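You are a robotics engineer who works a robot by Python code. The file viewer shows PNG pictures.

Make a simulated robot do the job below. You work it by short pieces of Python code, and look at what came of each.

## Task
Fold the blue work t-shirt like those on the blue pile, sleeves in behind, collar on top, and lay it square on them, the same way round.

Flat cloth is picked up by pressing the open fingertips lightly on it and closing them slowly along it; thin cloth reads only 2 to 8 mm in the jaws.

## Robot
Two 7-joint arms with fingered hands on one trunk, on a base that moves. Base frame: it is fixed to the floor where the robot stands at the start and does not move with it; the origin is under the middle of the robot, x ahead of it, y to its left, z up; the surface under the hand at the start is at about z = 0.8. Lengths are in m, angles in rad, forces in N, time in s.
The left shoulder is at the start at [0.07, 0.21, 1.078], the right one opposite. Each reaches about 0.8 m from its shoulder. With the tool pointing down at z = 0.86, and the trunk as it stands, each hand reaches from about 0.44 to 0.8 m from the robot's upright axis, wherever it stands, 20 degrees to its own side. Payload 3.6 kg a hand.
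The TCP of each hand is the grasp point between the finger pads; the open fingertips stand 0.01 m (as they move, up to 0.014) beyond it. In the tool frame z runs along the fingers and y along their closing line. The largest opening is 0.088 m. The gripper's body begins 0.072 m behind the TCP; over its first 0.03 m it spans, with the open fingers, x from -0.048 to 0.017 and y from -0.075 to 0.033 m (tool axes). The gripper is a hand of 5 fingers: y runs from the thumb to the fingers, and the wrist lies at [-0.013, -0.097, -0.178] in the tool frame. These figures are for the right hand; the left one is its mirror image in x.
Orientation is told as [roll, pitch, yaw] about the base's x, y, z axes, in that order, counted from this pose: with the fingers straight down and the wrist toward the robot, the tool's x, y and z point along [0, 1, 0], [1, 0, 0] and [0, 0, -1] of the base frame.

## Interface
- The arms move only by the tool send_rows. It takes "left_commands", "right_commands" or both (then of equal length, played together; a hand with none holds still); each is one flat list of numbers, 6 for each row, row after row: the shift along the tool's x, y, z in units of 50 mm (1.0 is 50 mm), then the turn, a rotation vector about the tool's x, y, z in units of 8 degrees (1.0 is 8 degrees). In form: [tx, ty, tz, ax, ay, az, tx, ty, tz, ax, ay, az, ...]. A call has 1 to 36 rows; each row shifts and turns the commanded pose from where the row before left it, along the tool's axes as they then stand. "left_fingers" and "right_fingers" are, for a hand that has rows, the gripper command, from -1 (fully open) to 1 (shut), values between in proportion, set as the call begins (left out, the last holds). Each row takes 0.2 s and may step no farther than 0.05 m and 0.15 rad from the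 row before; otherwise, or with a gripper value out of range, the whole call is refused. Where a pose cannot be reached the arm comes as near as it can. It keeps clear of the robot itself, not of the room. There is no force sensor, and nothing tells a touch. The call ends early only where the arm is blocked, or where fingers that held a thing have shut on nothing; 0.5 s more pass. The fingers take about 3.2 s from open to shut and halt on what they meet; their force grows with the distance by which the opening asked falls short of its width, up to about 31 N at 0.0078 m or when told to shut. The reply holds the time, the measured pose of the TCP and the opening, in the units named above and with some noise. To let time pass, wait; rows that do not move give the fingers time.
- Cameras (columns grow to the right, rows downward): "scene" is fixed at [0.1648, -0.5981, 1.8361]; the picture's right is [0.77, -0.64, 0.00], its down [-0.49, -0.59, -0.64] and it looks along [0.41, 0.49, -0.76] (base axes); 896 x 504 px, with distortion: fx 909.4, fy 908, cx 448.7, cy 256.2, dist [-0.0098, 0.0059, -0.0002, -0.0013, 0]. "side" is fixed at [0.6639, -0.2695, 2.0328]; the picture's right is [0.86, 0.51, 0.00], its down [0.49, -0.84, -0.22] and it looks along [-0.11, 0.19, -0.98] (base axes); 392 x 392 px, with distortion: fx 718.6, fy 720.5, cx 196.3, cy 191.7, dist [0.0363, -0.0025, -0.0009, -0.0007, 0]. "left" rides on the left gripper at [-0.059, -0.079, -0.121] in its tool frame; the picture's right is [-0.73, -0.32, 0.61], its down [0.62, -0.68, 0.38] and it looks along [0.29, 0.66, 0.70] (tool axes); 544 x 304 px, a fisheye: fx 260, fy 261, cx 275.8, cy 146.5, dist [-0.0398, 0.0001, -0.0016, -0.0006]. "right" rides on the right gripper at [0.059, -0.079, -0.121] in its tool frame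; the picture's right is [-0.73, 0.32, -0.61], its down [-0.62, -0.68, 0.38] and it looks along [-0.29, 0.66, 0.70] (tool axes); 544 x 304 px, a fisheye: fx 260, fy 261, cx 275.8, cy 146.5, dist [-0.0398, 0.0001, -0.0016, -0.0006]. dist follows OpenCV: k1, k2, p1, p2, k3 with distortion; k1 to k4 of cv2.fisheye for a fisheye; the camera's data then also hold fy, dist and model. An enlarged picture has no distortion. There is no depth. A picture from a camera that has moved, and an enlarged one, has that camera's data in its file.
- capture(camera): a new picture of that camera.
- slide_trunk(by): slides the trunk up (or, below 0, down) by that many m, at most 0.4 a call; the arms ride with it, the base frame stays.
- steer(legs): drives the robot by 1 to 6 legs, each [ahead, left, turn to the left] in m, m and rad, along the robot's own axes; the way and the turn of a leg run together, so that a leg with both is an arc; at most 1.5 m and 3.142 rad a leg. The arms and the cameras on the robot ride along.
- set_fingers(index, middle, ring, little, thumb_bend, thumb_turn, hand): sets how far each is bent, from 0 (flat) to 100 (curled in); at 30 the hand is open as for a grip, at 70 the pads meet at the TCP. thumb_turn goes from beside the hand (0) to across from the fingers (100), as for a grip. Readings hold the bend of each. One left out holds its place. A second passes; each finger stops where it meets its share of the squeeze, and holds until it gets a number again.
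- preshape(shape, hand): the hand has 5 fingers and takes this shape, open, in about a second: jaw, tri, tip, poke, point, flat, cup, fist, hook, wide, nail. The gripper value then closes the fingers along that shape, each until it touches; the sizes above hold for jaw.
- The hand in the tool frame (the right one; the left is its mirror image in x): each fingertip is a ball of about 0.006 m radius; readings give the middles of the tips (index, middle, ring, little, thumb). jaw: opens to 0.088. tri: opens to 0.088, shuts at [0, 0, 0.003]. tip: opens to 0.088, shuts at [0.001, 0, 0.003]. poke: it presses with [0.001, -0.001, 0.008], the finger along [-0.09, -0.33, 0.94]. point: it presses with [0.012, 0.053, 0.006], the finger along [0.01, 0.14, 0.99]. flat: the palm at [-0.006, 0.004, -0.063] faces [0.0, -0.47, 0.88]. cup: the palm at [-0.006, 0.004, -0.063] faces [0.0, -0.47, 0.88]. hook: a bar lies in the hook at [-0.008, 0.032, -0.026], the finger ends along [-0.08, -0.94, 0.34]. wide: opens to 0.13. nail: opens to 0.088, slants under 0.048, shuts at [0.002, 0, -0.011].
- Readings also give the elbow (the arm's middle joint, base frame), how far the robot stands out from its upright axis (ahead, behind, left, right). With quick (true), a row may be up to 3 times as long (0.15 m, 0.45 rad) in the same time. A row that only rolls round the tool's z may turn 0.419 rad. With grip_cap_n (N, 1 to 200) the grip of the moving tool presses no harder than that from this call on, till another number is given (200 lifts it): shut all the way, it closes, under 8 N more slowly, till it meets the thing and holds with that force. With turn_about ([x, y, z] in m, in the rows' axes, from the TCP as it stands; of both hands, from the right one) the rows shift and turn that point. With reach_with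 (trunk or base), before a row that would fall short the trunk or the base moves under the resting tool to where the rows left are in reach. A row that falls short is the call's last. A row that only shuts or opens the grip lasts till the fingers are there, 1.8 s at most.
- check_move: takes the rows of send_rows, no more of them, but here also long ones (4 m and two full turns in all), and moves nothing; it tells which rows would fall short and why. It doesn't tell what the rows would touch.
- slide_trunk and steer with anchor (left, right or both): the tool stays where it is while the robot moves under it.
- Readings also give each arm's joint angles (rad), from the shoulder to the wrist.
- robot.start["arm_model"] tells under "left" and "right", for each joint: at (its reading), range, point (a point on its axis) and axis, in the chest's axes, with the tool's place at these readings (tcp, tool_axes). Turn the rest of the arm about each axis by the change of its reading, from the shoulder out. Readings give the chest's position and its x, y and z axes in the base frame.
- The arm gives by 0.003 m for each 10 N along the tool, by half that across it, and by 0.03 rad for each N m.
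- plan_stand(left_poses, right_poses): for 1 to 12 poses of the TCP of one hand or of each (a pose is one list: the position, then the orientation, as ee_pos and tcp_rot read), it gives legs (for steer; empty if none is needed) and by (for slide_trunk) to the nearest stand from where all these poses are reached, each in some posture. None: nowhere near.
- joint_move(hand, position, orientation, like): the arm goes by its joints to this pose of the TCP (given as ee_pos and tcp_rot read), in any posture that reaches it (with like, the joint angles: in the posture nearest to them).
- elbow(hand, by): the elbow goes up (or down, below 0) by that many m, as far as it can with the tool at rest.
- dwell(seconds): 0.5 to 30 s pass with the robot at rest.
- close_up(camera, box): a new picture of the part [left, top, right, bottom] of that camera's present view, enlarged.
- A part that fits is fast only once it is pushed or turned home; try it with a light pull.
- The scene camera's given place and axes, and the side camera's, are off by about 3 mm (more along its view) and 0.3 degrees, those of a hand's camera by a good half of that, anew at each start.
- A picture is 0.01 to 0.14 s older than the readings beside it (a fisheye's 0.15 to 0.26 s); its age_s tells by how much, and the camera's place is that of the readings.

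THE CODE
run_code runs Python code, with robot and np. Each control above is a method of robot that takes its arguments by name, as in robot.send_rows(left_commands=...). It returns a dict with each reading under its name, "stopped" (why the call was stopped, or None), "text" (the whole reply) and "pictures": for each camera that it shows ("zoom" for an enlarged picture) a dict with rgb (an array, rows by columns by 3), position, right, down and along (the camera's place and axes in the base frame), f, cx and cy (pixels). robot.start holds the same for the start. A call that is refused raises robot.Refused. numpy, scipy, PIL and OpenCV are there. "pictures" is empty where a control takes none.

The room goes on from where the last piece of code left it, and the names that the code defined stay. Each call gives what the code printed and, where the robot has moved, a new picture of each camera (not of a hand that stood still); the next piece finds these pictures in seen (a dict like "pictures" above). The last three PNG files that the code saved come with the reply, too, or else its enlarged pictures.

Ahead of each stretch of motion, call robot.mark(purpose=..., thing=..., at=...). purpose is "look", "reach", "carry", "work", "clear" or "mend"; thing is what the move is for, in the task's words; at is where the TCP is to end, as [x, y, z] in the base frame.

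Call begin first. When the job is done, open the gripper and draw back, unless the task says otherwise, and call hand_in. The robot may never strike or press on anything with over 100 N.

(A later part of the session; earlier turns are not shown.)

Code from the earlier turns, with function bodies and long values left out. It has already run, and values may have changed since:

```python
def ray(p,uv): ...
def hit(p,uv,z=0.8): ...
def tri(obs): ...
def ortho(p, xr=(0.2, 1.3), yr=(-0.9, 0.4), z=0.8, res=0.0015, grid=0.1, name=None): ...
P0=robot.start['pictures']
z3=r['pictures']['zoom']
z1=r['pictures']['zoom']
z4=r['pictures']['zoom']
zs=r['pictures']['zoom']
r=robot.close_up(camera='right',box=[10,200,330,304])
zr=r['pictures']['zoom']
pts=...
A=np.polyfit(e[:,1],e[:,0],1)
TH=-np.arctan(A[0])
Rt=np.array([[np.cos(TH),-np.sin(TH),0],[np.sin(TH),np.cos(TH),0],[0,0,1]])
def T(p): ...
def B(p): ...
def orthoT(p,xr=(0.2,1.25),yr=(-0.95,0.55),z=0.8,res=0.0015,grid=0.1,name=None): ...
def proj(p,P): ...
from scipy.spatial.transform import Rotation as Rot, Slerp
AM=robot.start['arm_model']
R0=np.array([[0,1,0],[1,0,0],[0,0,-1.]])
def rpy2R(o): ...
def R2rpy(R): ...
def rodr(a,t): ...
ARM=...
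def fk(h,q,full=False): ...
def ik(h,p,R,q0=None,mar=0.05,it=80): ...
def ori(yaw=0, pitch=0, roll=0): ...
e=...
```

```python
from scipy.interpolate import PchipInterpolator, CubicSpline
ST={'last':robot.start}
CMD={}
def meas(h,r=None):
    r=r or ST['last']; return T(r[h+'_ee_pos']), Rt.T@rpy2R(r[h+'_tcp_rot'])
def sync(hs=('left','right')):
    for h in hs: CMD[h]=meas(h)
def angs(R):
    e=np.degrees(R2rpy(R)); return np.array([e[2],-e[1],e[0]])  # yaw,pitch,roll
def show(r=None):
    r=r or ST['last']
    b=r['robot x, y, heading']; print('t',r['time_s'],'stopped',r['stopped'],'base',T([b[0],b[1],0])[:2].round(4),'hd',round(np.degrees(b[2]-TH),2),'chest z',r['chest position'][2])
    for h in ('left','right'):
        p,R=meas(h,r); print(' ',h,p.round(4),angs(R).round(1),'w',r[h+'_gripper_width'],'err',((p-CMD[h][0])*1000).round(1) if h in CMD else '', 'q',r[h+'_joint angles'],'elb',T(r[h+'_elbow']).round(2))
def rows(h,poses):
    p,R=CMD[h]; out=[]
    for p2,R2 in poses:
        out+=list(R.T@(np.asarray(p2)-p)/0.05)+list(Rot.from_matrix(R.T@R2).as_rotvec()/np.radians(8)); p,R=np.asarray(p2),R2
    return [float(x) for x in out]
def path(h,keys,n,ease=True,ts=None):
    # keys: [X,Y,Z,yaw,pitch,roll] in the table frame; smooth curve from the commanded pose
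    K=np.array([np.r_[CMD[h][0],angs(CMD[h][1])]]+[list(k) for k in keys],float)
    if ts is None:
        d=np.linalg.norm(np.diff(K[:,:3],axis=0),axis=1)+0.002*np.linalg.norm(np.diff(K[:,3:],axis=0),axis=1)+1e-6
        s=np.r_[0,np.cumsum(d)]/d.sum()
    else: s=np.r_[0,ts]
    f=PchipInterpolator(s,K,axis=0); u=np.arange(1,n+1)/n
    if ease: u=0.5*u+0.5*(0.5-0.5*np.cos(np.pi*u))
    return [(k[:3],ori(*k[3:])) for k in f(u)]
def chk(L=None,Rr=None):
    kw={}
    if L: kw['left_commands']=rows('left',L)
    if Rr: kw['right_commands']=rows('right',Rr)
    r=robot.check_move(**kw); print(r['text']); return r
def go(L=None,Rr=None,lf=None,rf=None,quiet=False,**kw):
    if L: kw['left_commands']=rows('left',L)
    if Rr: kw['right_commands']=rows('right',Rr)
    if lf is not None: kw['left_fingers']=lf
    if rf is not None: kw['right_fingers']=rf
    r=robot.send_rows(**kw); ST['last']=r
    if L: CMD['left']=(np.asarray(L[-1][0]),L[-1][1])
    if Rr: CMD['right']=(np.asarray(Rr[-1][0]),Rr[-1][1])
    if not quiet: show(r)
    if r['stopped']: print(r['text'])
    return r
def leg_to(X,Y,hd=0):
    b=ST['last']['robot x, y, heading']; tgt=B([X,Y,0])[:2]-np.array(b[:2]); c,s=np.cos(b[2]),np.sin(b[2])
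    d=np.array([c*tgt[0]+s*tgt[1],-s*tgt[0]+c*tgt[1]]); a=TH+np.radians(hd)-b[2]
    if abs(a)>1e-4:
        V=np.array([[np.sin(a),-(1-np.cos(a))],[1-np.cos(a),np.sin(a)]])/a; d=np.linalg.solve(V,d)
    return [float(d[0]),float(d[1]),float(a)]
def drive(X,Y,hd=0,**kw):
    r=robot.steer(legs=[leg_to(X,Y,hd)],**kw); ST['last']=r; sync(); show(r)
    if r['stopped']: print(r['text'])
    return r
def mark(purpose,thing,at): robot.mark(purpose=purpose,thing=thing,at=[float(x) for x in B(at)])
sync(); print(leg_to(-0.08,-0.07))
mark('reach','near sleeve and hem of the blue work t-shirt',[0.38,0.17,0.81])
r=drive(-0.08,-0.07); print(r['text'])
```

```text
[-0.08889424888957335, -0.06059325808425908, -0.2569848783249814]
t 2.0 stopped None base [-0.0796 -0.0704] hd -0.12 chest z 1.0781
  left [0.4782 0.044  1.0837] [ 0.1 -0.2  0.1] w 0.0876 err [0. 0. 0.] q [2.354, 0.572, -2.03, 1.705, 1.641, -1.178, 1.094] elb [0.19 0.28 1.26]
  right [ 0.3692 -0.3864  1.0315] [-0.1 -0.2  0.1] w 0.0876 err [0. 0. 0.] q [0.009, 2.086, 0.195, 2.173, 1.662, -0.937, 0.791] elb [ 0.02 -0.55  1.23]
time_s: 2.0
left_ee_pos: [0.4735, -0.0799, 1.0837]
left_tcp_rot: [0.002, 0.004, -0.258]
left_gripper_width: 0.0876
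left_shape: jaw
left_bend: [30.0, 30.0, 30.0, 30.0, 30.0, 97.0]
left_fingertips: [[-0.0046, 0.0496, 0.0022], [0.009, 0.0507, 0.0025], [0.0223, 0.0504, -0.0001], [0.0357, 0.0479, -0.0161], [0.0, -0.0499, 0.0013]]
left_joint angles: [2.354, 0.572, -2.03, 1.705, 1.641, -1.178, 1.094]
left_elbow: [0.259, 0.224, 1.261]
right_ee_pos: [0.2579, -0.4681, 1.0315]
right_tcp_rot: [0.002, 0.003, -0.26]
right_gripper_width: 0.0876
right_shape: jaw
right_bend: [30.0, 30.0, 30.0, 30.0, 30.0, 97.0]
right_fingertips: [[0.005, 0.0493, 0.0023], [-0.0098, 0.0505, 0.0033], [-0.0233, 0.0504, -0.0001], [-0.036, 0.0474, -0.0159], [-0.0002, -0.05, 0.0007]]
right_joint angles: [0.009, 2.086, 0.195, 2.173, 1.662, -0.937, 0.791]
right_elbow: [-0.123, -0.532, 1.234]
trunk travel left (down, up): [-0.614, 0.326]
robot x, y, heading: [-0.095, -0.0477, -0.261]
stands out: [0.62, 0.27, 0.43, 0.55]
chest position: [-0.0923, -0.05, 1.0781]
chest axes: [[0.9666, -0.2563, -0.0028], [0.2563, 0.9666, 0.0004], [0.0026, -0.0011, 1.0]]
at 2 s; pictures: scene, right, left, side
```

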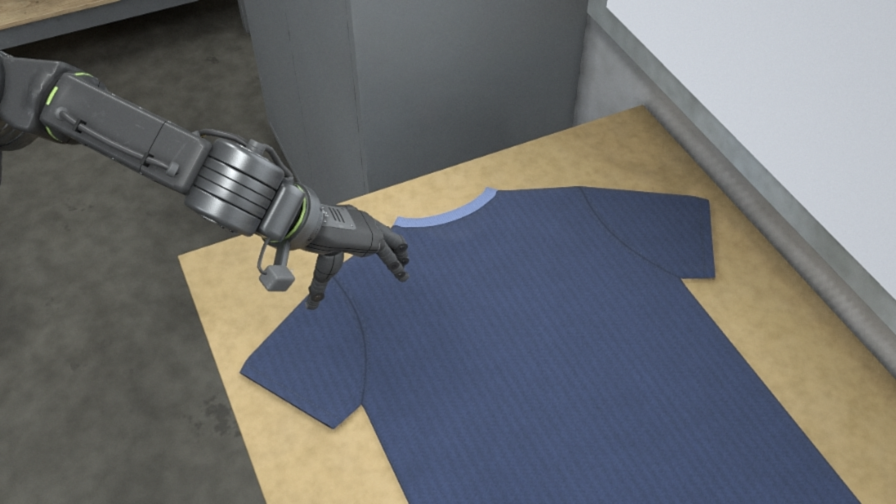

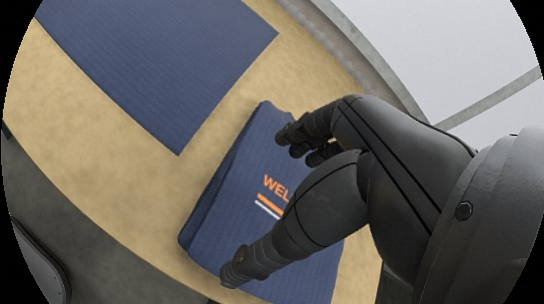

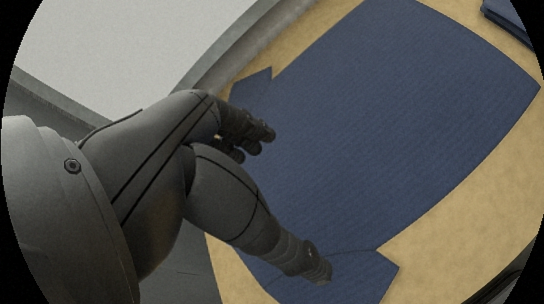

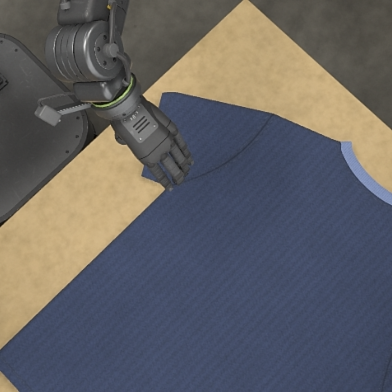

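```python
P1=dict(seen)
zp=robot.close_up(camera='right',box=[165,90,375,304])['pictures']['zoom']
zf=robot.close_up(camera='right',box=[5,150,200,304])['pictures']['zoom']
zlp=robot.close_up(camera='left',box=[460,0,540,60])['pictures']['zoom']
```

```text
at 2 s; pictures: 012_zoom.png, 013_zoom.png, 014_zoom.png
```

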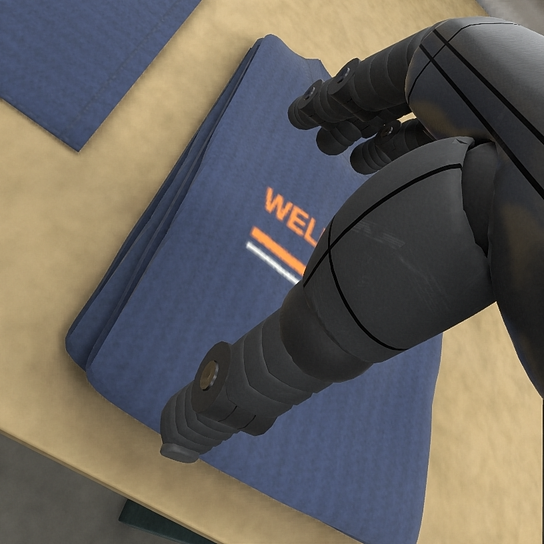

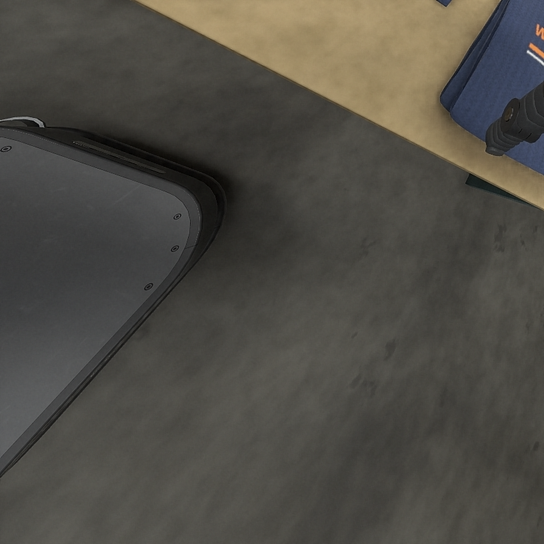

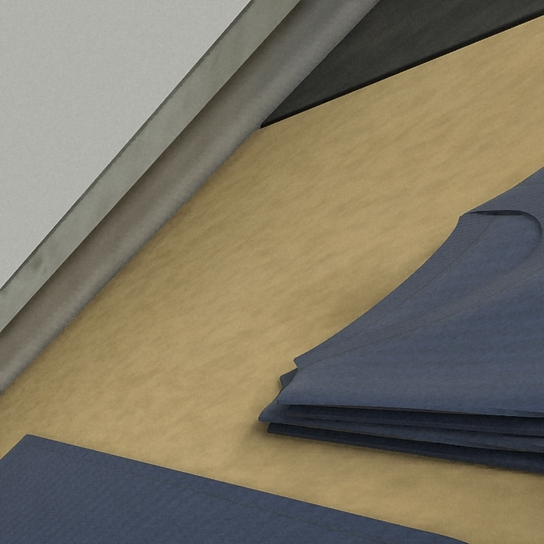

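```python
for k,o in dict(colL=[(z1,(249,211)),(zlp,(294,358)),(zp,(320,60))],colR=[(z1,(307,276)),(zlp,(461,216))],bar=[(z1,(201,403)),(zp,(255,228))],wbar=[(z1,(194,424)),(zp,(248,245))],hemN=[(zr,(433,248)),(zp,(78,152))]).items():
    X,e=tri(o); print(k,T(X).round(4),np.round(e,4))
print('leg',[T(hit(zp,uv,0)[0]).round(3) for uv in [(118,521),(128,498),(180,543)]])
print('basefront',[T(hit(zf,uv,z)[0]).round(3) for uv,z in [((60,130),0.25),((120,145),0.15),((200,170),0.1),((200,170),0.2),((40,120),0.25)]])
print('hemF',T(hit(zlp,(25,435),0.802)[0]).round(3),T(hit(P1['right'],(279,34),0.802)[0]).round(3))
orthoT(zp,xr=(0.28,0.78),yr=(-0.78,-0.28),z=0.83,res=0.0007,grid=0.05,name='a.png'); orthoT(z4,xr=(0.28,0.78),yr=(-0.78,-0.28),z=0.83,res=0.0007,grid=0.05,name='b.png');
```

```text
colL [ 0.7053 -0.4629  0.8198] [0.0017 0.0026 0.0009]
colR [ 0.7237 -0.6302  0.806 ] [0.0006 0.0006]
bar [ 0.4887 -0.4667  0.8386] [0.0009 0.0009]
wbar [ 0.4738 -0.467   0.8384] [0.0005 0.0005]
hemN [ 0.4723 -0.3375  0.8048] [0.0006 0.0006]
leg [array([ 0.339, -0.83 ,  0.   ]), array([ 0.375, -0.829,  0.   ]), array([ 0.351, -0.968,  0.   ])]
basefront [array([0.149, 0.012, 0.25 ]), array([ 0.142, -0.034,  0.15 ]), array([ 0.142, -0.164,  0.1  ]), array([ 0.156, -0.18 ,  0.2  ]), array([0.152, 0.042, 0.25 ])]
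hemF [ 0.973 -0.335  0.802] [ 0.956 -0.334  0.802]
at 2 s; pictures: a.png, b.png
```

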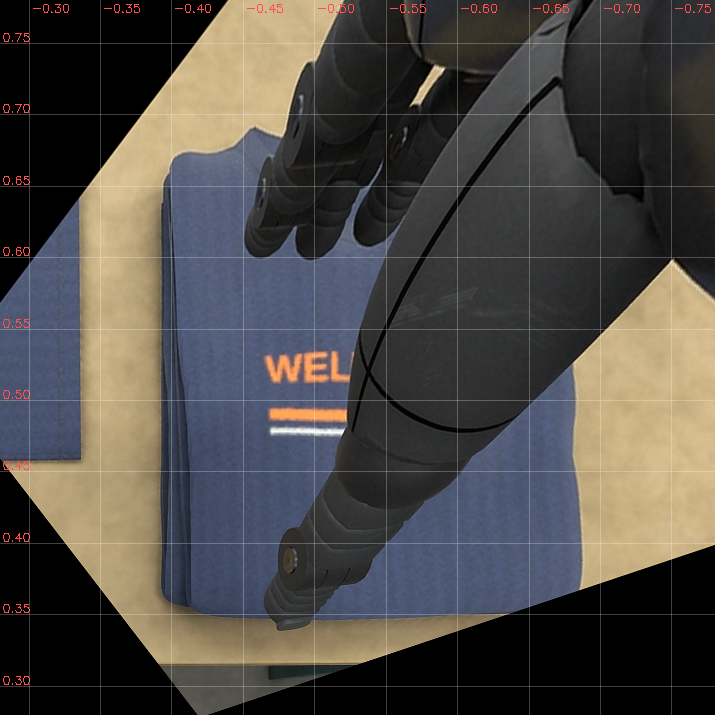

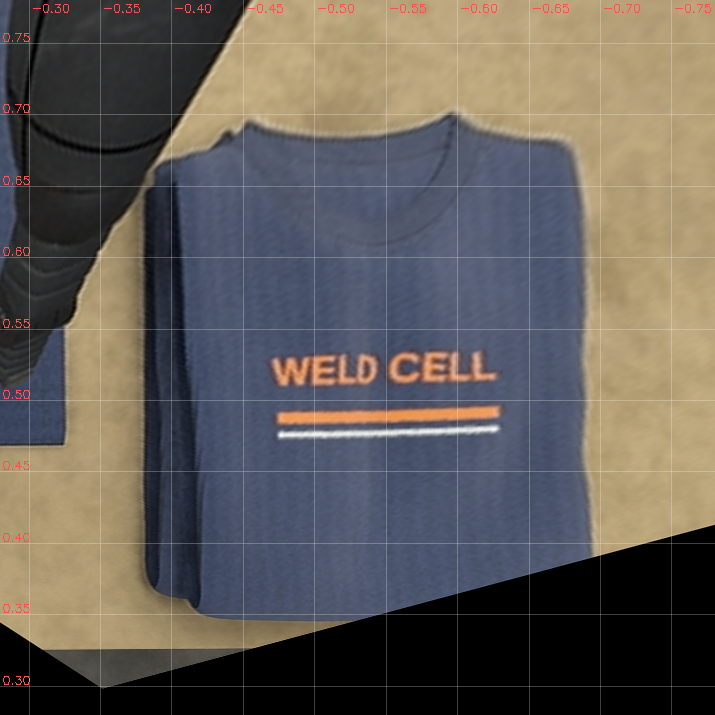

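```python
L=path('left',[[0.385,0.14,0.95,0,6,0],[0.365,0.165,0.85,0,10,0]],12)
Rr=path('right',[[0.47,-0.325,0.93,0,0,0],[0.499,-0.31,0.85,0,0,0]],12)
c=chk(L,Rr)
print({k:v for k,v in c.items() if k not in('text','pictures')})
```

```text
every row is in reach
left fingertips at the last pose, as now bent (base frame): [[0.44, 0.049, 0.857], [0.444, 0.062, 0.856], [0.447, 0.076, 0.859], [0.446, 0.09, 0.875], [0.346, 0.079, 0.841]]
right fingertips at the last pose, as now bent (base frame): [[0.45, -0.435, 0.849], [0.448, -0.448, 0.848], [0.444, -0.462, 0.851], [0.439, -0.474, 0.867], [0.353, -0.414, 0.85]]
{'stopped': None, 'every row is in reach': '', 'left fingertips at the last pose, as now bent (base frame)': [[0.44, 0.049, 0.857], [0.444, 0.062, 0.856], [0.447, 0.076, 0.859], [0.446, 0.09, 0.875], [0.346, 0.079, 0.841]], 'right fingertips at the last pose, as now bent (base frame)': [[0.45, -0.435, 0.849], [0.448, -0.448, 0.848], [0.444, -0.462, 0.851], [0.439, -0.474, 0.867], [0.353, -0.414, 0.85]]}
at 2 s; pictures: scene, side
```

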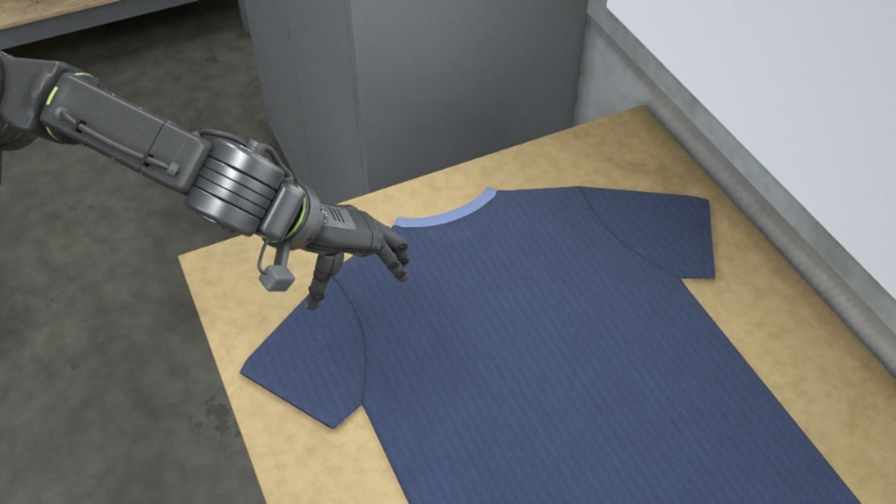

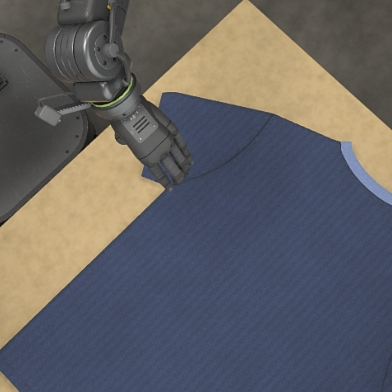

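```python
def gv(w): return float(np.clip(1-2*w/0.088,-1,1))
mark('reach','near sleeve and hem of the blue work t-shirt',[0.385,0.165,0.81])
r=go(L,Rr,lf=gv(0.04),rf=gv(0.04))
print(r['left_fingertips'],r['right_fingertips'],r['left_bend'])
zu=robot.close_up(camera='left',box=[330,150,540,304])['pictures']['zoom']
```

```text
t 5.9 stopped None base [-0.0796 -0.0704] hd -0.12 chest z 1.0787
  left [0.3638 0.165  0.8509] [ 0.1 10.1 -0.1] w 0.0406 err [-1.2 -0.   0.9] q [1.848, 1.274, -2.171, 2.456, 0.494, -1.107, 1.518] elb [0.1  0.42 1.09]
  right [ 0.4976 -0.3096  0.8517] [-0.1 -0.1  0. ] w 0.0397 err [-1.4  0.4  1.7] q [-0.974, 2.436, 0.565, 1.822, 1.112, -0.602, 1.382] elb [ 0.21 -0.47  1.2 ]
[[-0.0053, 0.0262, 0.0033], [0.0084, 0.0254, 0.0027], [0.0228, 0.0261, 0.0006], [0.036, 0.0274, -0.0097], [-0.0004, -0.0269, 0.002]] [[0.0051, 0.0262, 0.0018], [-0.0086, 0.0261, 0.0031], [-0.0231, 0.0272, -0.0005], [-0.0371, 0.0274, -0.0101], [-0.0002, -0.0261, 0.0015]] [52.0, 52.0, 52.0, 52.0, 51.0, 100.0]
at 6 s; pictures: scene, right, left, side, 018_zoom.png
```

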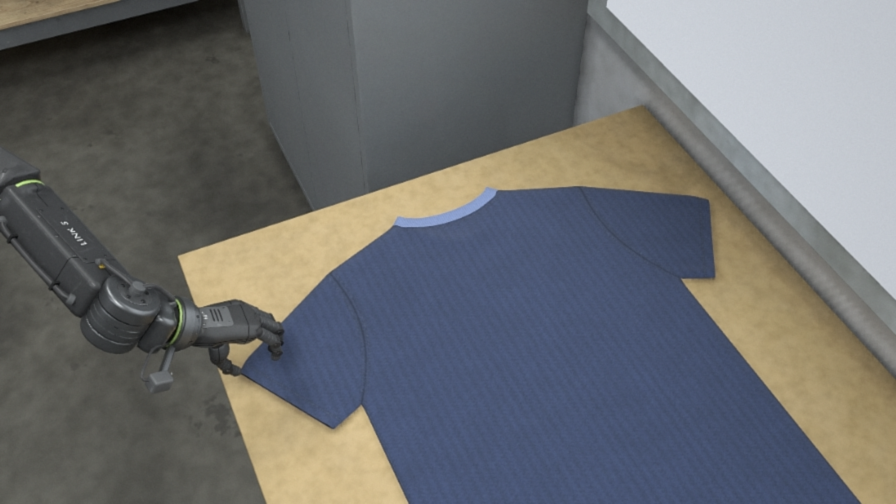

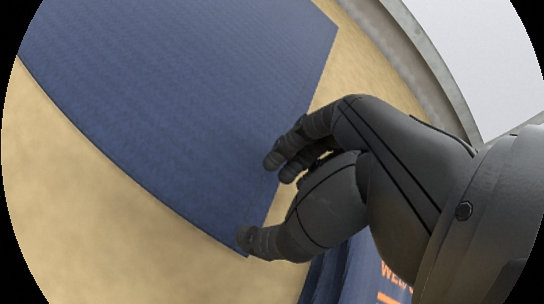

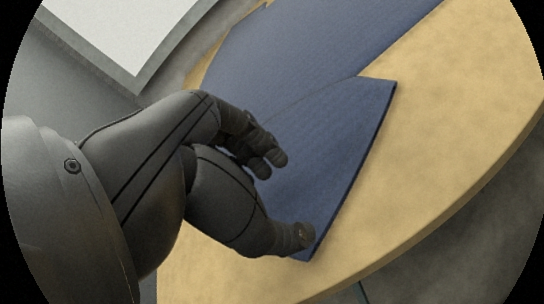

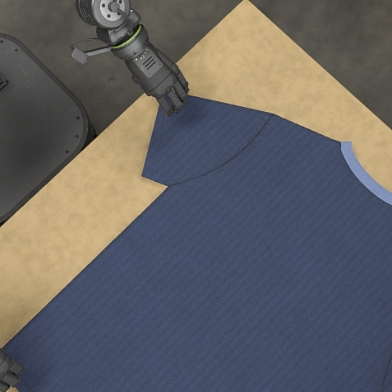

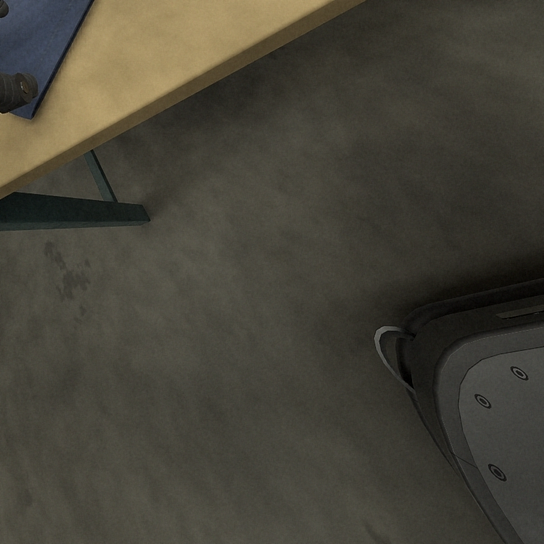

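```python
P2=dict(seen)
for z in (0,0.15,0.28): print(z,[T(hit(zu,uv,z)[0]).round(3) for uv in [(150,220),(200,92),(300,38),(360,8)]])
print('base',[T(hit(zu,uv,z)[0]).round(3) for uv,z in [((420,308),0.1),((530,280),0.1),((530,280),0.05),((378,330),0.2)]])
zl2=robot.close_up(camera='left',box=[240,130,400,290])['pictures']['zoom']
zr2=robot.close_up(camera='right',box=[180,140,330,290])['pictures']['zoom']
```

```text
0 [array([0.342, 0.378, 0.   ]), array([0.545, 0.064, 0.   ]), array([ 0.546, -0.21 ,  0.   ]), array([ 0.542, -0.343,  0.   ])]
0.15 [array([0.33 , 0.335, 0.15 ]), array([0.501, 0.071, 0.15 ]), array([ 0.502, -0.16 ,  0.15 ]), array([ 0.499, -0.272,  0.15 ])]
0.28 [array([0.319, 0.298, 0.28 ]), array([0.463, 0.077, 0.28 ]), array([ 0.464, -0.117,  0.28 ]), array([ 0.461, -0.211,  0.28 ])]
base [array([0.145, 0.047, 0.1  ]), array([ 0.148, -0.079,  0.1  ]), array([ 0.141, -0.089,  0.05 ]), array([0.15 , 0.112, 0.2  ])]
at 6 s; pictures: 020_zoom.png, 021_zoom.png
```

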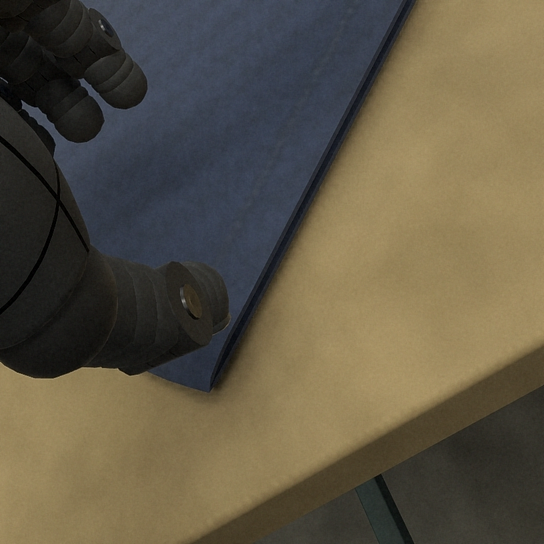

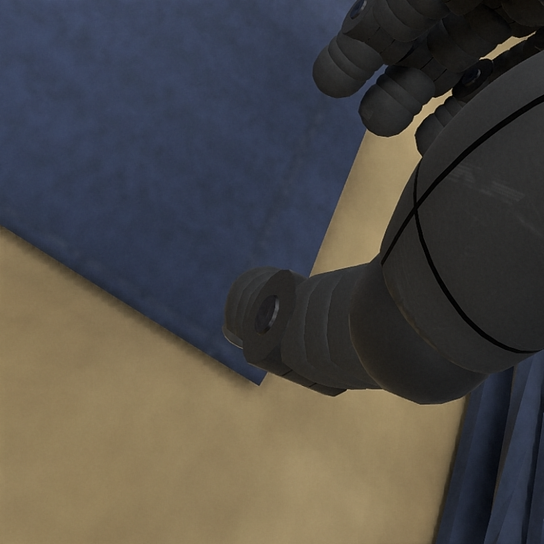

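```python
for k,o in dict(hemN=[(zr2,(261,385)),(zr,(433,248)),(zp,(78,152))],tip=[(zl2,(211,391)),(z3,(262,299)),(zs,(245,140))],tip2=[(zl2,(211,391)),(zs,(245,140))],low=[(P2['left'],(397,81)),(zs,(213,264)),(z3,(511,449))]).items():
    X,e=tri(o); print(k,T(X).round(4),np.round(e,4))
for z in (0.8,0.803,0.806):
    print(z,T(hit(zl2,(211,391),z)[0]).round(4),T(hit(zr2,(261,385),z)[0]).round(4),'edge',T(hit(zl2,(400,418),z)[0]).round(4),T(hit(zl2,(190,543),z)[0]).round(4))
```

```text
hemN [ 0.4723 -0.3375  0.8054] [0.0006 0.0004 0.0009]
tip [0.3415 0.1898 0.8005] [0.0009 0.0019 0.0017]
tip2 [0.3413 0.19   0.8024] [0.0008 0.0008]
low [0.4257 0.0547 0.8043] [0.0012 0.0027 0.0028]
0.8 [0.3427 0.1905 0.8   ] [ 0.4744 -0.3409  0.8   ] edge [0.3178 0.1514 0.8   ] [0.3164 0.2074 0.8   ]
0.803 [0.3412 0.1889 0.803 ] [ 0.4734 -0.3393  0.803 ] edge [0.3168 0.1506 0.803 ] [0.3155 0.2055 0.803 ]
0.806 [0.3397 0.1873 0.806 ] [ 0.4725 -0.3378  0.806 ] edge [0.3158 0.1497 0.806 ] [0.3145 0.2035 0.806 ]
at 6 s; pictures: none, as the robot has not moved
```

```python
L=path('left',[[0.386,0.168,0.825,0,1,0],[0.388,0.168,0.808,0,0,0]],6)
Rr=path('right',[[0.502,-0.31,0.825,0,0,0],[0.502,-0.31,0.8075,0,0,0]],6)
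r=go(L,Rr)
print(r['left_fingertips'],r['right_fingertips'],r['left_bend'],r['right_bend'])
zl2=robot.close_up(camera='left',box=[220,120,380,280])['pictures']['zoom']
zr2=robot.close_up(camera='right',box=[180,130,330,280])['pictures']['zoom']
```

```text
t 7.6 stopped None base [-0.0796 -0.0704] hd -0.12 chest z 1.0791
  left [0.3871 0.1679 0.8112] [ 0.1 -0.  -0.2] w 0.0406 err [-0.9 -0.1  3.2] q [1.798, 1.147, -2.162, 2.238, 0.712, -0.998, 1.415] elb [0.14 0.41 1.1 ]
  right [ 0.5002 -0.3099  0.8113] [-0.1  0.1  0.1] w 0.04 err [-1.8  0.1  3.8] q [-1.101, 2.442, 0.59, 1.777, 0.965, -0.583, 1.489] elb [ 0.22 -0.47  1.17]
[[-0.0053, 0.0262, 0.0033], [0.0084, 0.0254, 0.0027], [0.0228, 0.0261, 0.0006], [0.036, 0.0274, -0.0097], [-0.0004, -0.0269, 0.002]] [[0.0051, 0.0262, 0.0018], [-0.0086, 0.0261, 0.0031], [-0.0231, 0.0272, -0.0005], [-0.0371, 0.0274, -0.0101], [-0.0002, -0.0261, 0.0015]] [52.0, 52.0, 52.0, 52.0, 51.0, 100.0] [52.0, 52.0, 51.0, 51.0, 51.0, 100.0]
at 8 s; pictures: scene, right, left, side, 023_zoom.png, 024_zoom.png
```

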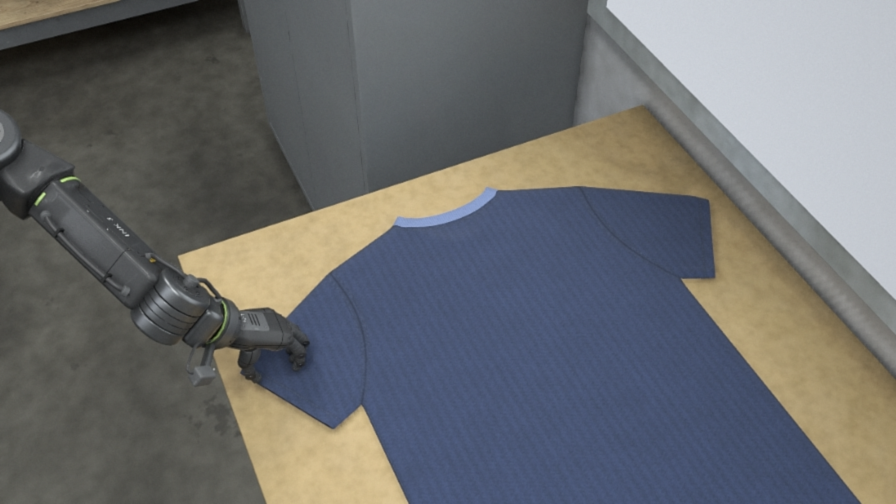

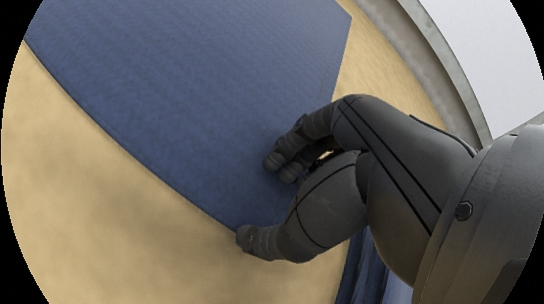

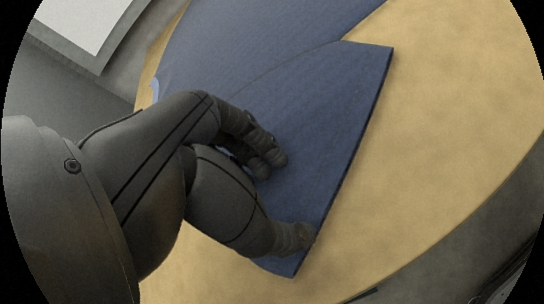

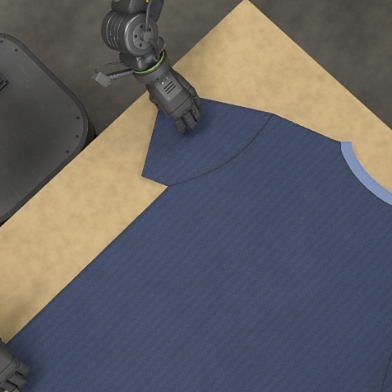

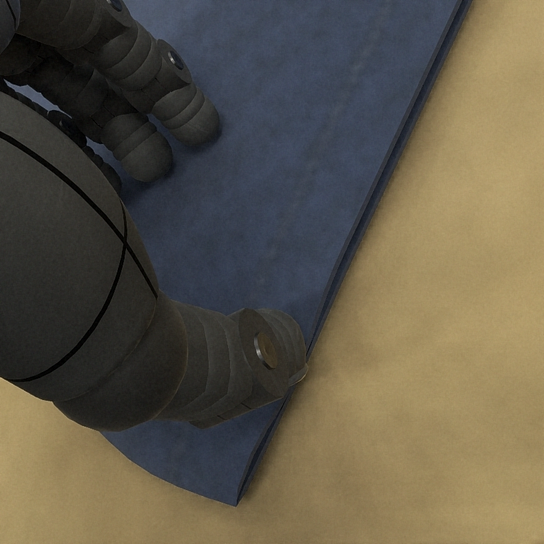

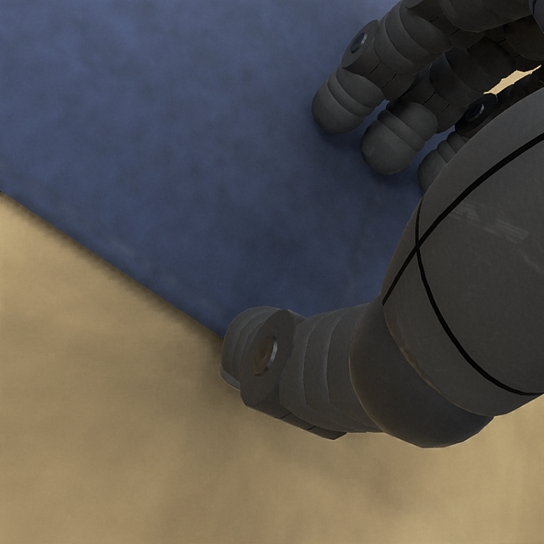

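```python
L=path('left',[[0.403,0.168,0.8085,0,0,0]],7,ease=False); L+=[L[-1]]*3
Rr=path('right',[[0.517,-0.31,0.808,0,0,0]],7,ease=False); Rr+=[Rr[-1]]*3
r=go(L,Rr,lf=1,rf=1)
print(r['left_fingertips'],r['right_fingertips'],r['left_bend'],r['right_bend'])
zl2=robot.close_up(camera='left',box=[220,120,380,280])['pictures']['zoom']
zr2=robot.close_up(camera='right',box=[180,130,330,280])['pictures']['zoom']
```

```text
t 10.2 stopped None base [-0.0796 -0.0704] hd -0.12 chest z 1.0789
  left [0.4017 0.168  0.8117] [ 0.1 -0.1 -0.2] w 0.0 err [-1.3 -0.   3.2] q [1.792, 1.115, -2.149, 2.182, 0.744, -0.976, 1.395] elb [0.15 0.4  1.1 ]
  right [ 0.5157 -0.3099  0.8117] [ 0.1 -0.   0. ] w 0.0 err [-1.3  0.1  3.7] q [-1.115, 2.484, 0.586, 1.702, 1.038, -0.546, 1.433] elb [ 0.23 -0.46  1.17]
[[-0.0064, 0.0017, 0.0032], [0.0081, 0.0025, 0.0025], [0.0229, -0.0029, 0.001], [0.0366, 0.0004, -0.01], [-0.0001, -0.0083, 0.003]] [[0.0042, 0.0008, 0.0024], [-0.0093, 0.0007, 0.0025], [-0.0233, -0.0021, -0.0002], [-0.0354, -0.0001, -0.0097], [-0.0001, -0.0074, 0.0029]] [70.0, 71.0, 72.0, 72.0, 70.0, 100.0] [70.0, 71.0, 72.0, 72.0, 70.0, 100.0]
at 10 s; pictures: scene, right, left, side, 027_zoom.png, 028_zoom.png
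```

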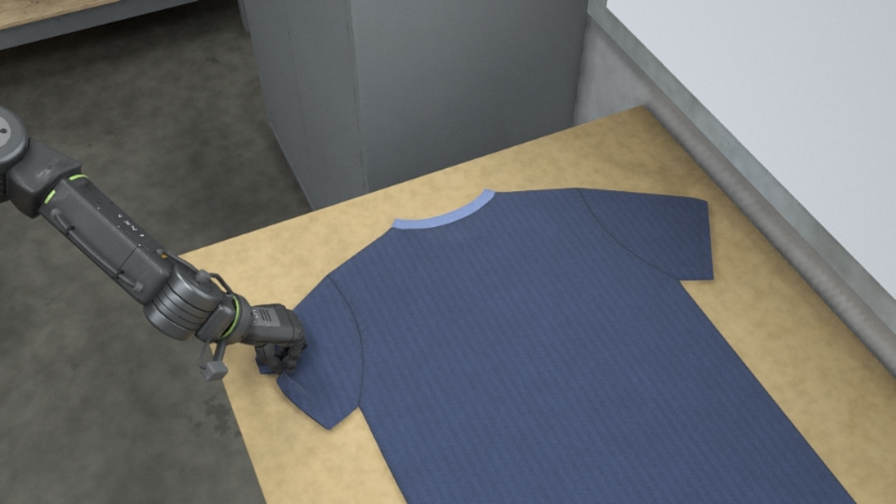

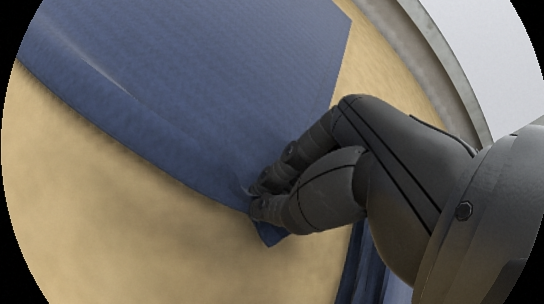

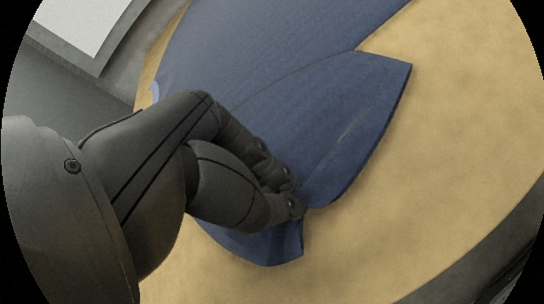

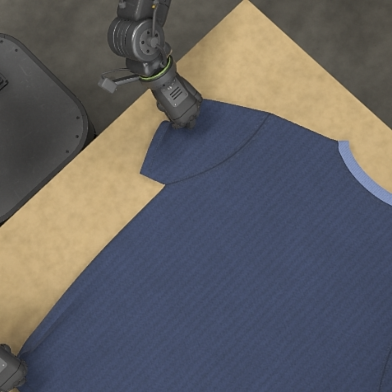

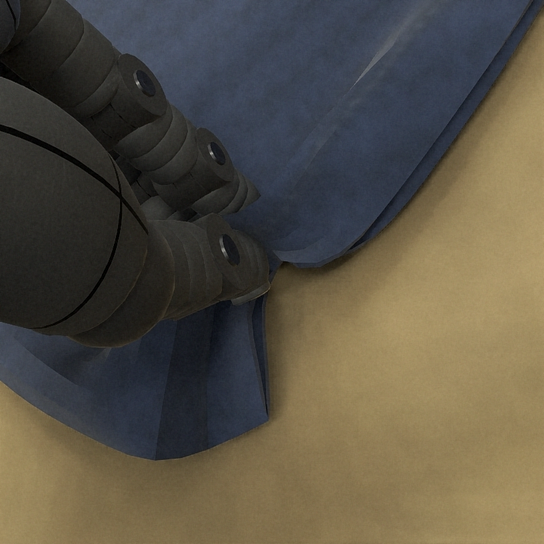

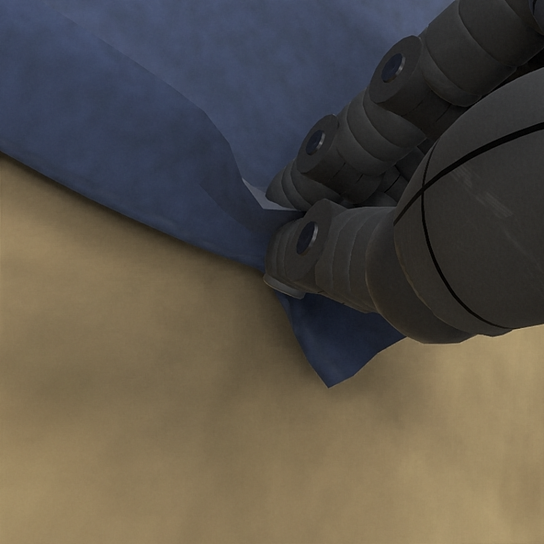

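```python
mark('work','near side of the blue work t-shirt',[0.755,0.168,0.82])
L=path('left',[[0.415,0.168,0.85,0,0,0],[0.48,0.168,0.925,0,0,0]],9)
Rr=path('right',[[0.520,-0.31,0.825,0,0,0],[0.535,-0.31,0.848,0,0,0]],9)
r=go(L,Rr)
zl2=robot.close_up(camera='left',box=[200,90,420,304])['pictures']['zoom']
zr2=robot.close_up(camera='right',box=[160,110,350,300])['pictures']['zoom']
```

```text
t 12.6 stopped None base [-0.0796 -0.0704] hd -0.12 chest z 1.0775
  left [0.4791 0.1682 0.9262] [ 0.1  0.3 -0. ] w 0.0 err [-0.9  0.2  1.2] q [2.004, 0.991, -2.026, 1.922, 1.192, -1.028, 1.066] elb [0.17 0.38 1.15]
  right [ 0.5336 -0.3098  0.8497] [ 0.1 -0.2  0. ] w 0.0 err [-1.4  0.2  1.7] q [-1.059, 2.48, 0.635, 1.655, 1.246, -0.583, 1.223] elb [ 0.22 -0.46  1.18]
at 13 s; pictures: scene, right, left, side, 031_zoom.png, 032_zoom.png
```

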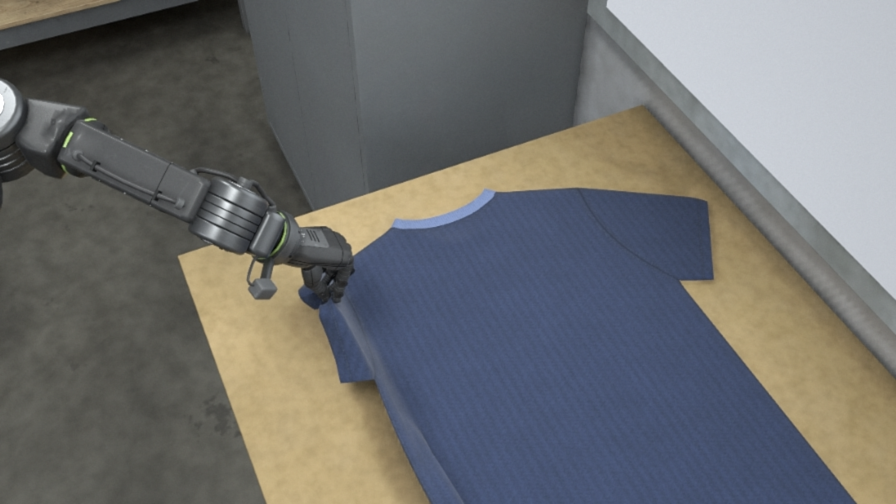

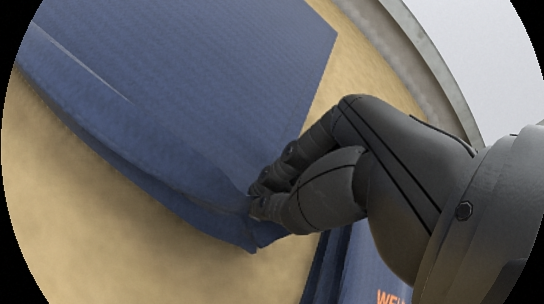

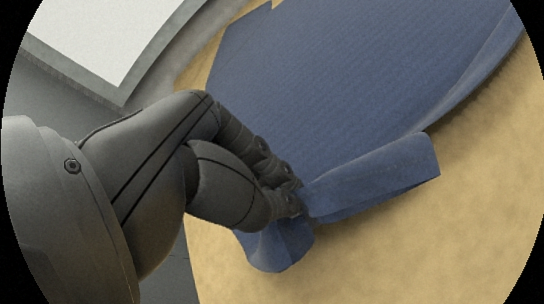

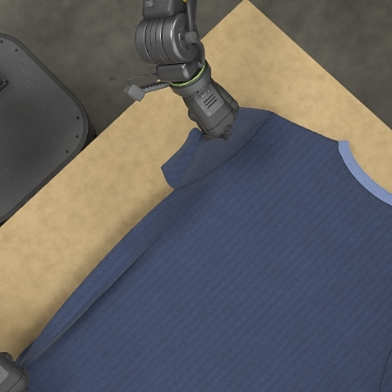

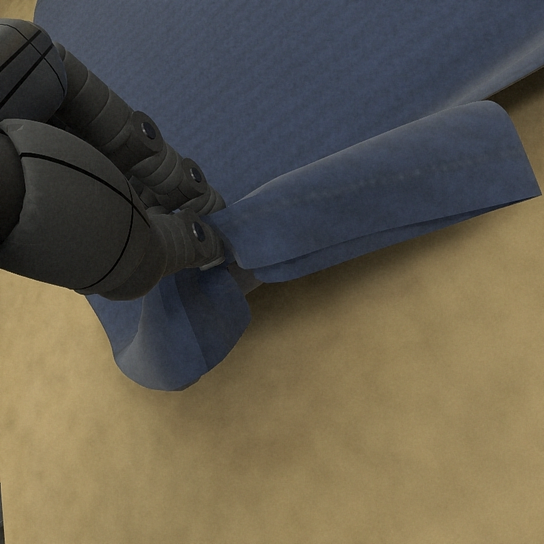

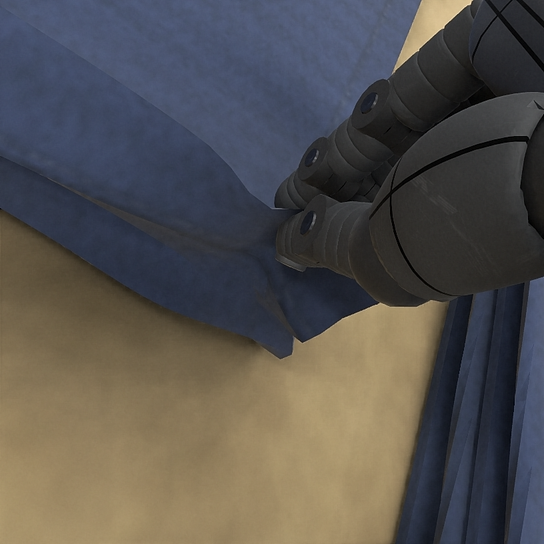

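```python
za=robot.close_up(camera='scene',box=[270,230,510,504])['pictures']['zoom']
zb=robot.close_up(camera='side',box=[0,170,222,392])['pictures']['zoom']
zc=robot.close_up(camera='left',box=[400,0,530,130])['pictures']['zoom']
```

```text
at 13 s; pictures: 034_zoom.png, 035_zoom.png, 036_zoom.png
```

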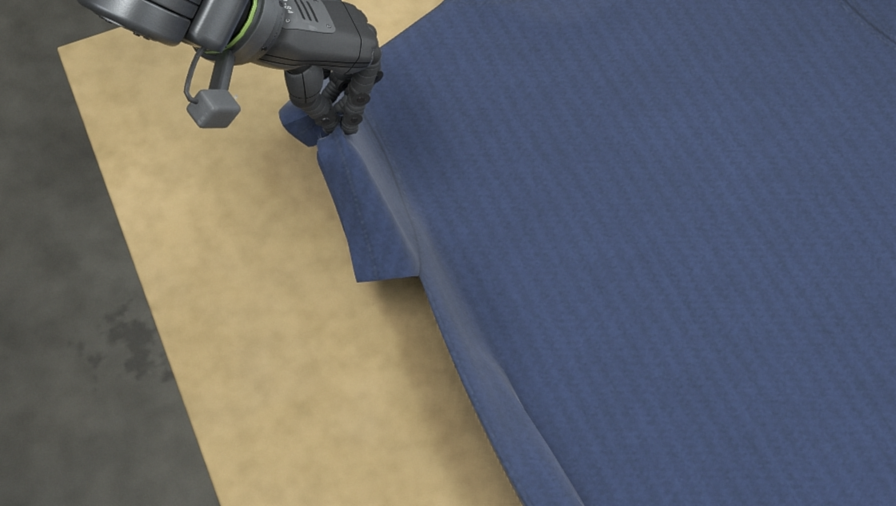

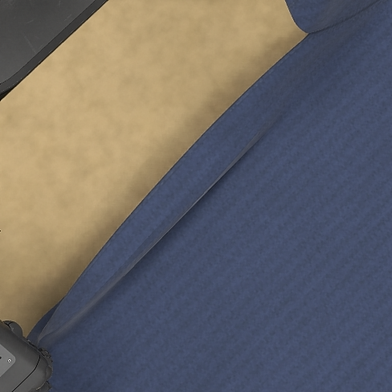

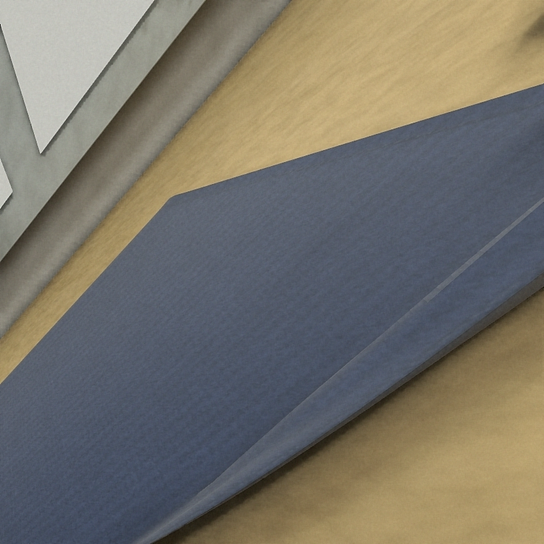

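```python
L=path('left',[[0.53,0.168,0.950,0,-4,0],[0.59,0.168,0.957,0,-10,0]],7)
Rr=path('right',[[0.558,-0.31,0.860,0,-4,0],[0.585,-0.31,0.863,0,-10,0]],7)
r=go(L,Rr)
r=drive(0.12,-0.07,anchor='both')
```

```text
t 15.0 stopped None base [-0.0796 -0.0704] hd -0.12 chest z 1.0771
  left [0.5616 0.1683 0.9568] [-0.1 -7.1  0.1] w 0.0 err [-28.4   0.3  -0.2] q [1.948, 0.716, -1.958, 1.374, 1.55, -1.077, 0.682] elb [0.23 0.32 1.16]
  right [ 0.5676 -0.3104  0.864 ] [-0.1 -6.3 -0.2] w 0.0 err [-17.4  -0.4   1. ] q [-1.138, 2.564, 0.731, 1.377, 1.67, -0.677, 0.791] elb [ 0.24 -0.43  1.17]
t 20.2 stopped None base [ 0.1164 -0.069 ] hd 0.17 chest z 1.0777
  left [0.5571 0.1693 0.9564] [ 0.2 -7.   0.1] w 0.0 err [0. 0. 0.] q [2.182, 1.19, -2.004, 2.272, 1.36, -1.283, 1.105] elb [0.3  0.42 1.15]
  right [ 0.5644 -0.3089  0.8638] [ 0.2 -6.3 -0.2] w 0.0 err [0. 0. 0.] q [-0.745, 2.173, 0.494, 2.283, 1.073, -0.853, 1.412] elb [ 0.33 -0.52  1.2 ]
at 20 s; pictures: scene, right, left, side
```

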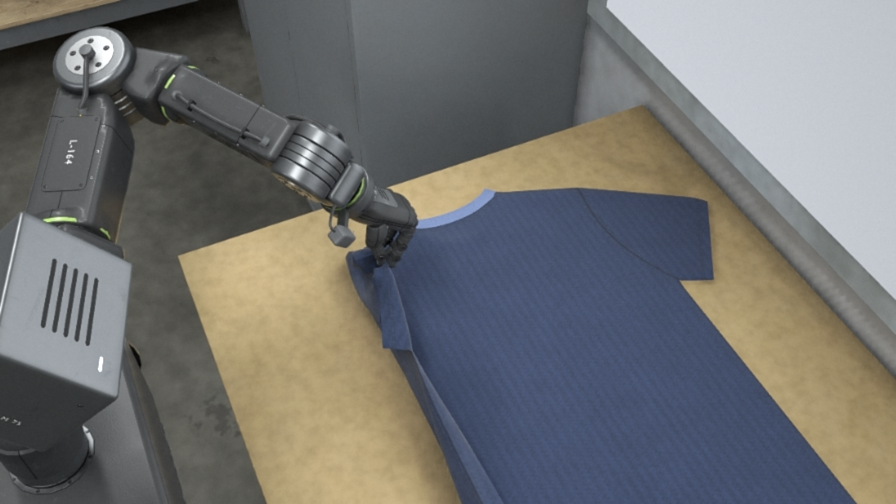

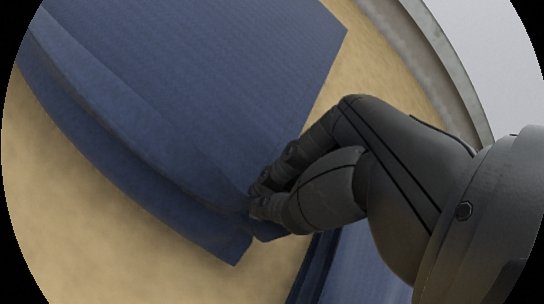

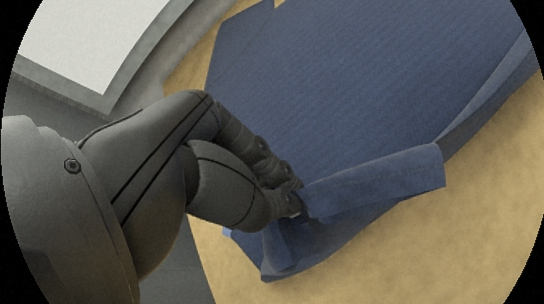

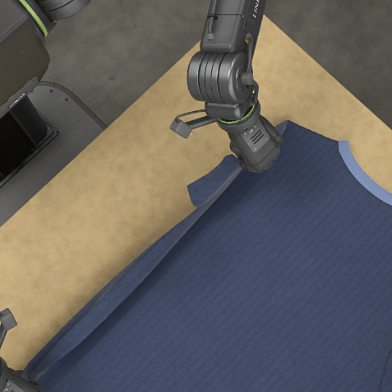

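```python
L=path('left',[[0.63,0.168,0.945,0,-12,0],[0.705,0.168,0.895,0,-18,0],[0.745,0.168,0.84,0,-22,0]],14)
Rr=path('right',[[0.595,-0.31,0.862,0,-12,0],[0.622,-0.31,0.850,0,-18,0],[0.636,-0.31,0.835,0,-22,0]],14)
c=chk(L,Rr)
za=robot.close_up(camera='right',box=[150,130,330,304])['pictures']['zoom']
```

```text
every row is in reach
left fingertips at the last pose, as now bent (base frame): [[0.762, -0.034, 0.836], [0.766, -0.019, 0.837], [0.767, -0.005, 0.84], [0.776, 0.006, 0.849], [0.756, -0.026, 0.84]]
right fingertips at the last pose, as now bent (base frame): [[0.536, -0.457, 0.832], [0.533, -0.471, 0.832], [0.528, -0.484, 0.836], [0.53, -0.497, 0.844], [0.528, -0.46, 0.835]]
at 20 s; pictures: scene, side, 041_zoom.png
```

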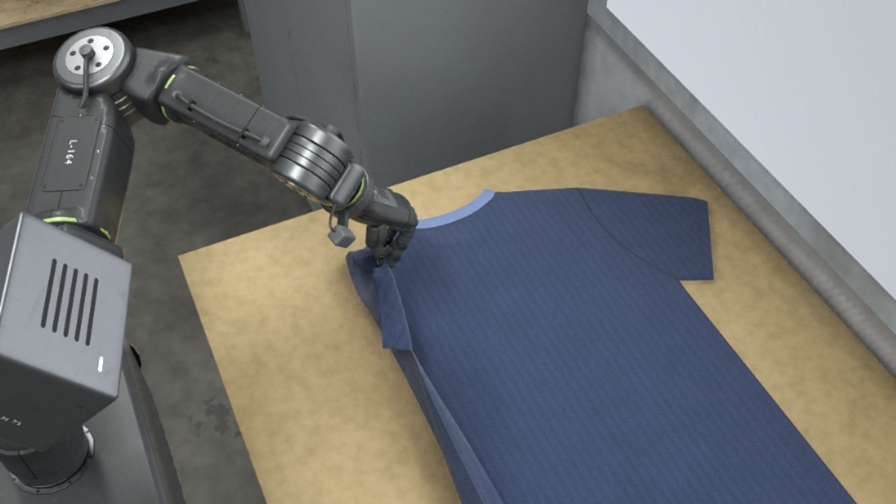

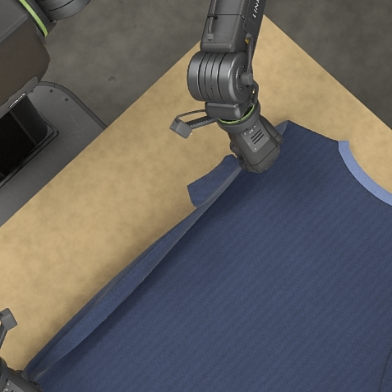

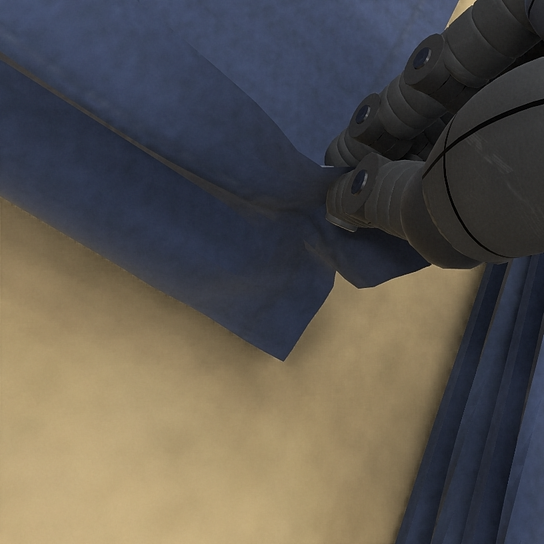

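```python
r=go(L,Rr)
ss=robot.capture(camera='side')['pictures']['side']; sc=robot.capture(camera='scene')['pictures']['scene']
orthoT(ss,xr=(0.4,1.15),yr=(-0.45,0.45),z=0.81,res=0.001,grid=0.05,name='a.png'); orthoT(sc,xr=(0.4,1.15),yr=(-0.45,0.45),z=0.81,res=0.001,grid=0.05,name='b.png');
```

```text
t 23.8 stopped None base [ 0.1163 -0.0689] hd 0.17 chest z 1.0775
  left [0.7449 0.1673 0.84  ] [  0.1 -22.1   0.1] w 0.0 err [-0.1 -0.7  0. ] q [1.719, 0.585, -1.984, 1.134, 1.689, -1.098, 0.538] elb [0.45 0.29 1.11]
  right [ 0.6358 -0.3102  0.8352] [  0.1 -21.9   0.1] w 0.0 err [-0.2 -0.2  0.2] q [-1.002, 2.423, 0.621, 1.761, 1.702, -0.806, 0.881] elb [ 0.4  -0.47  1.19]
at 24 s; pictures: scene, right, left, side, a.png, b.png
```

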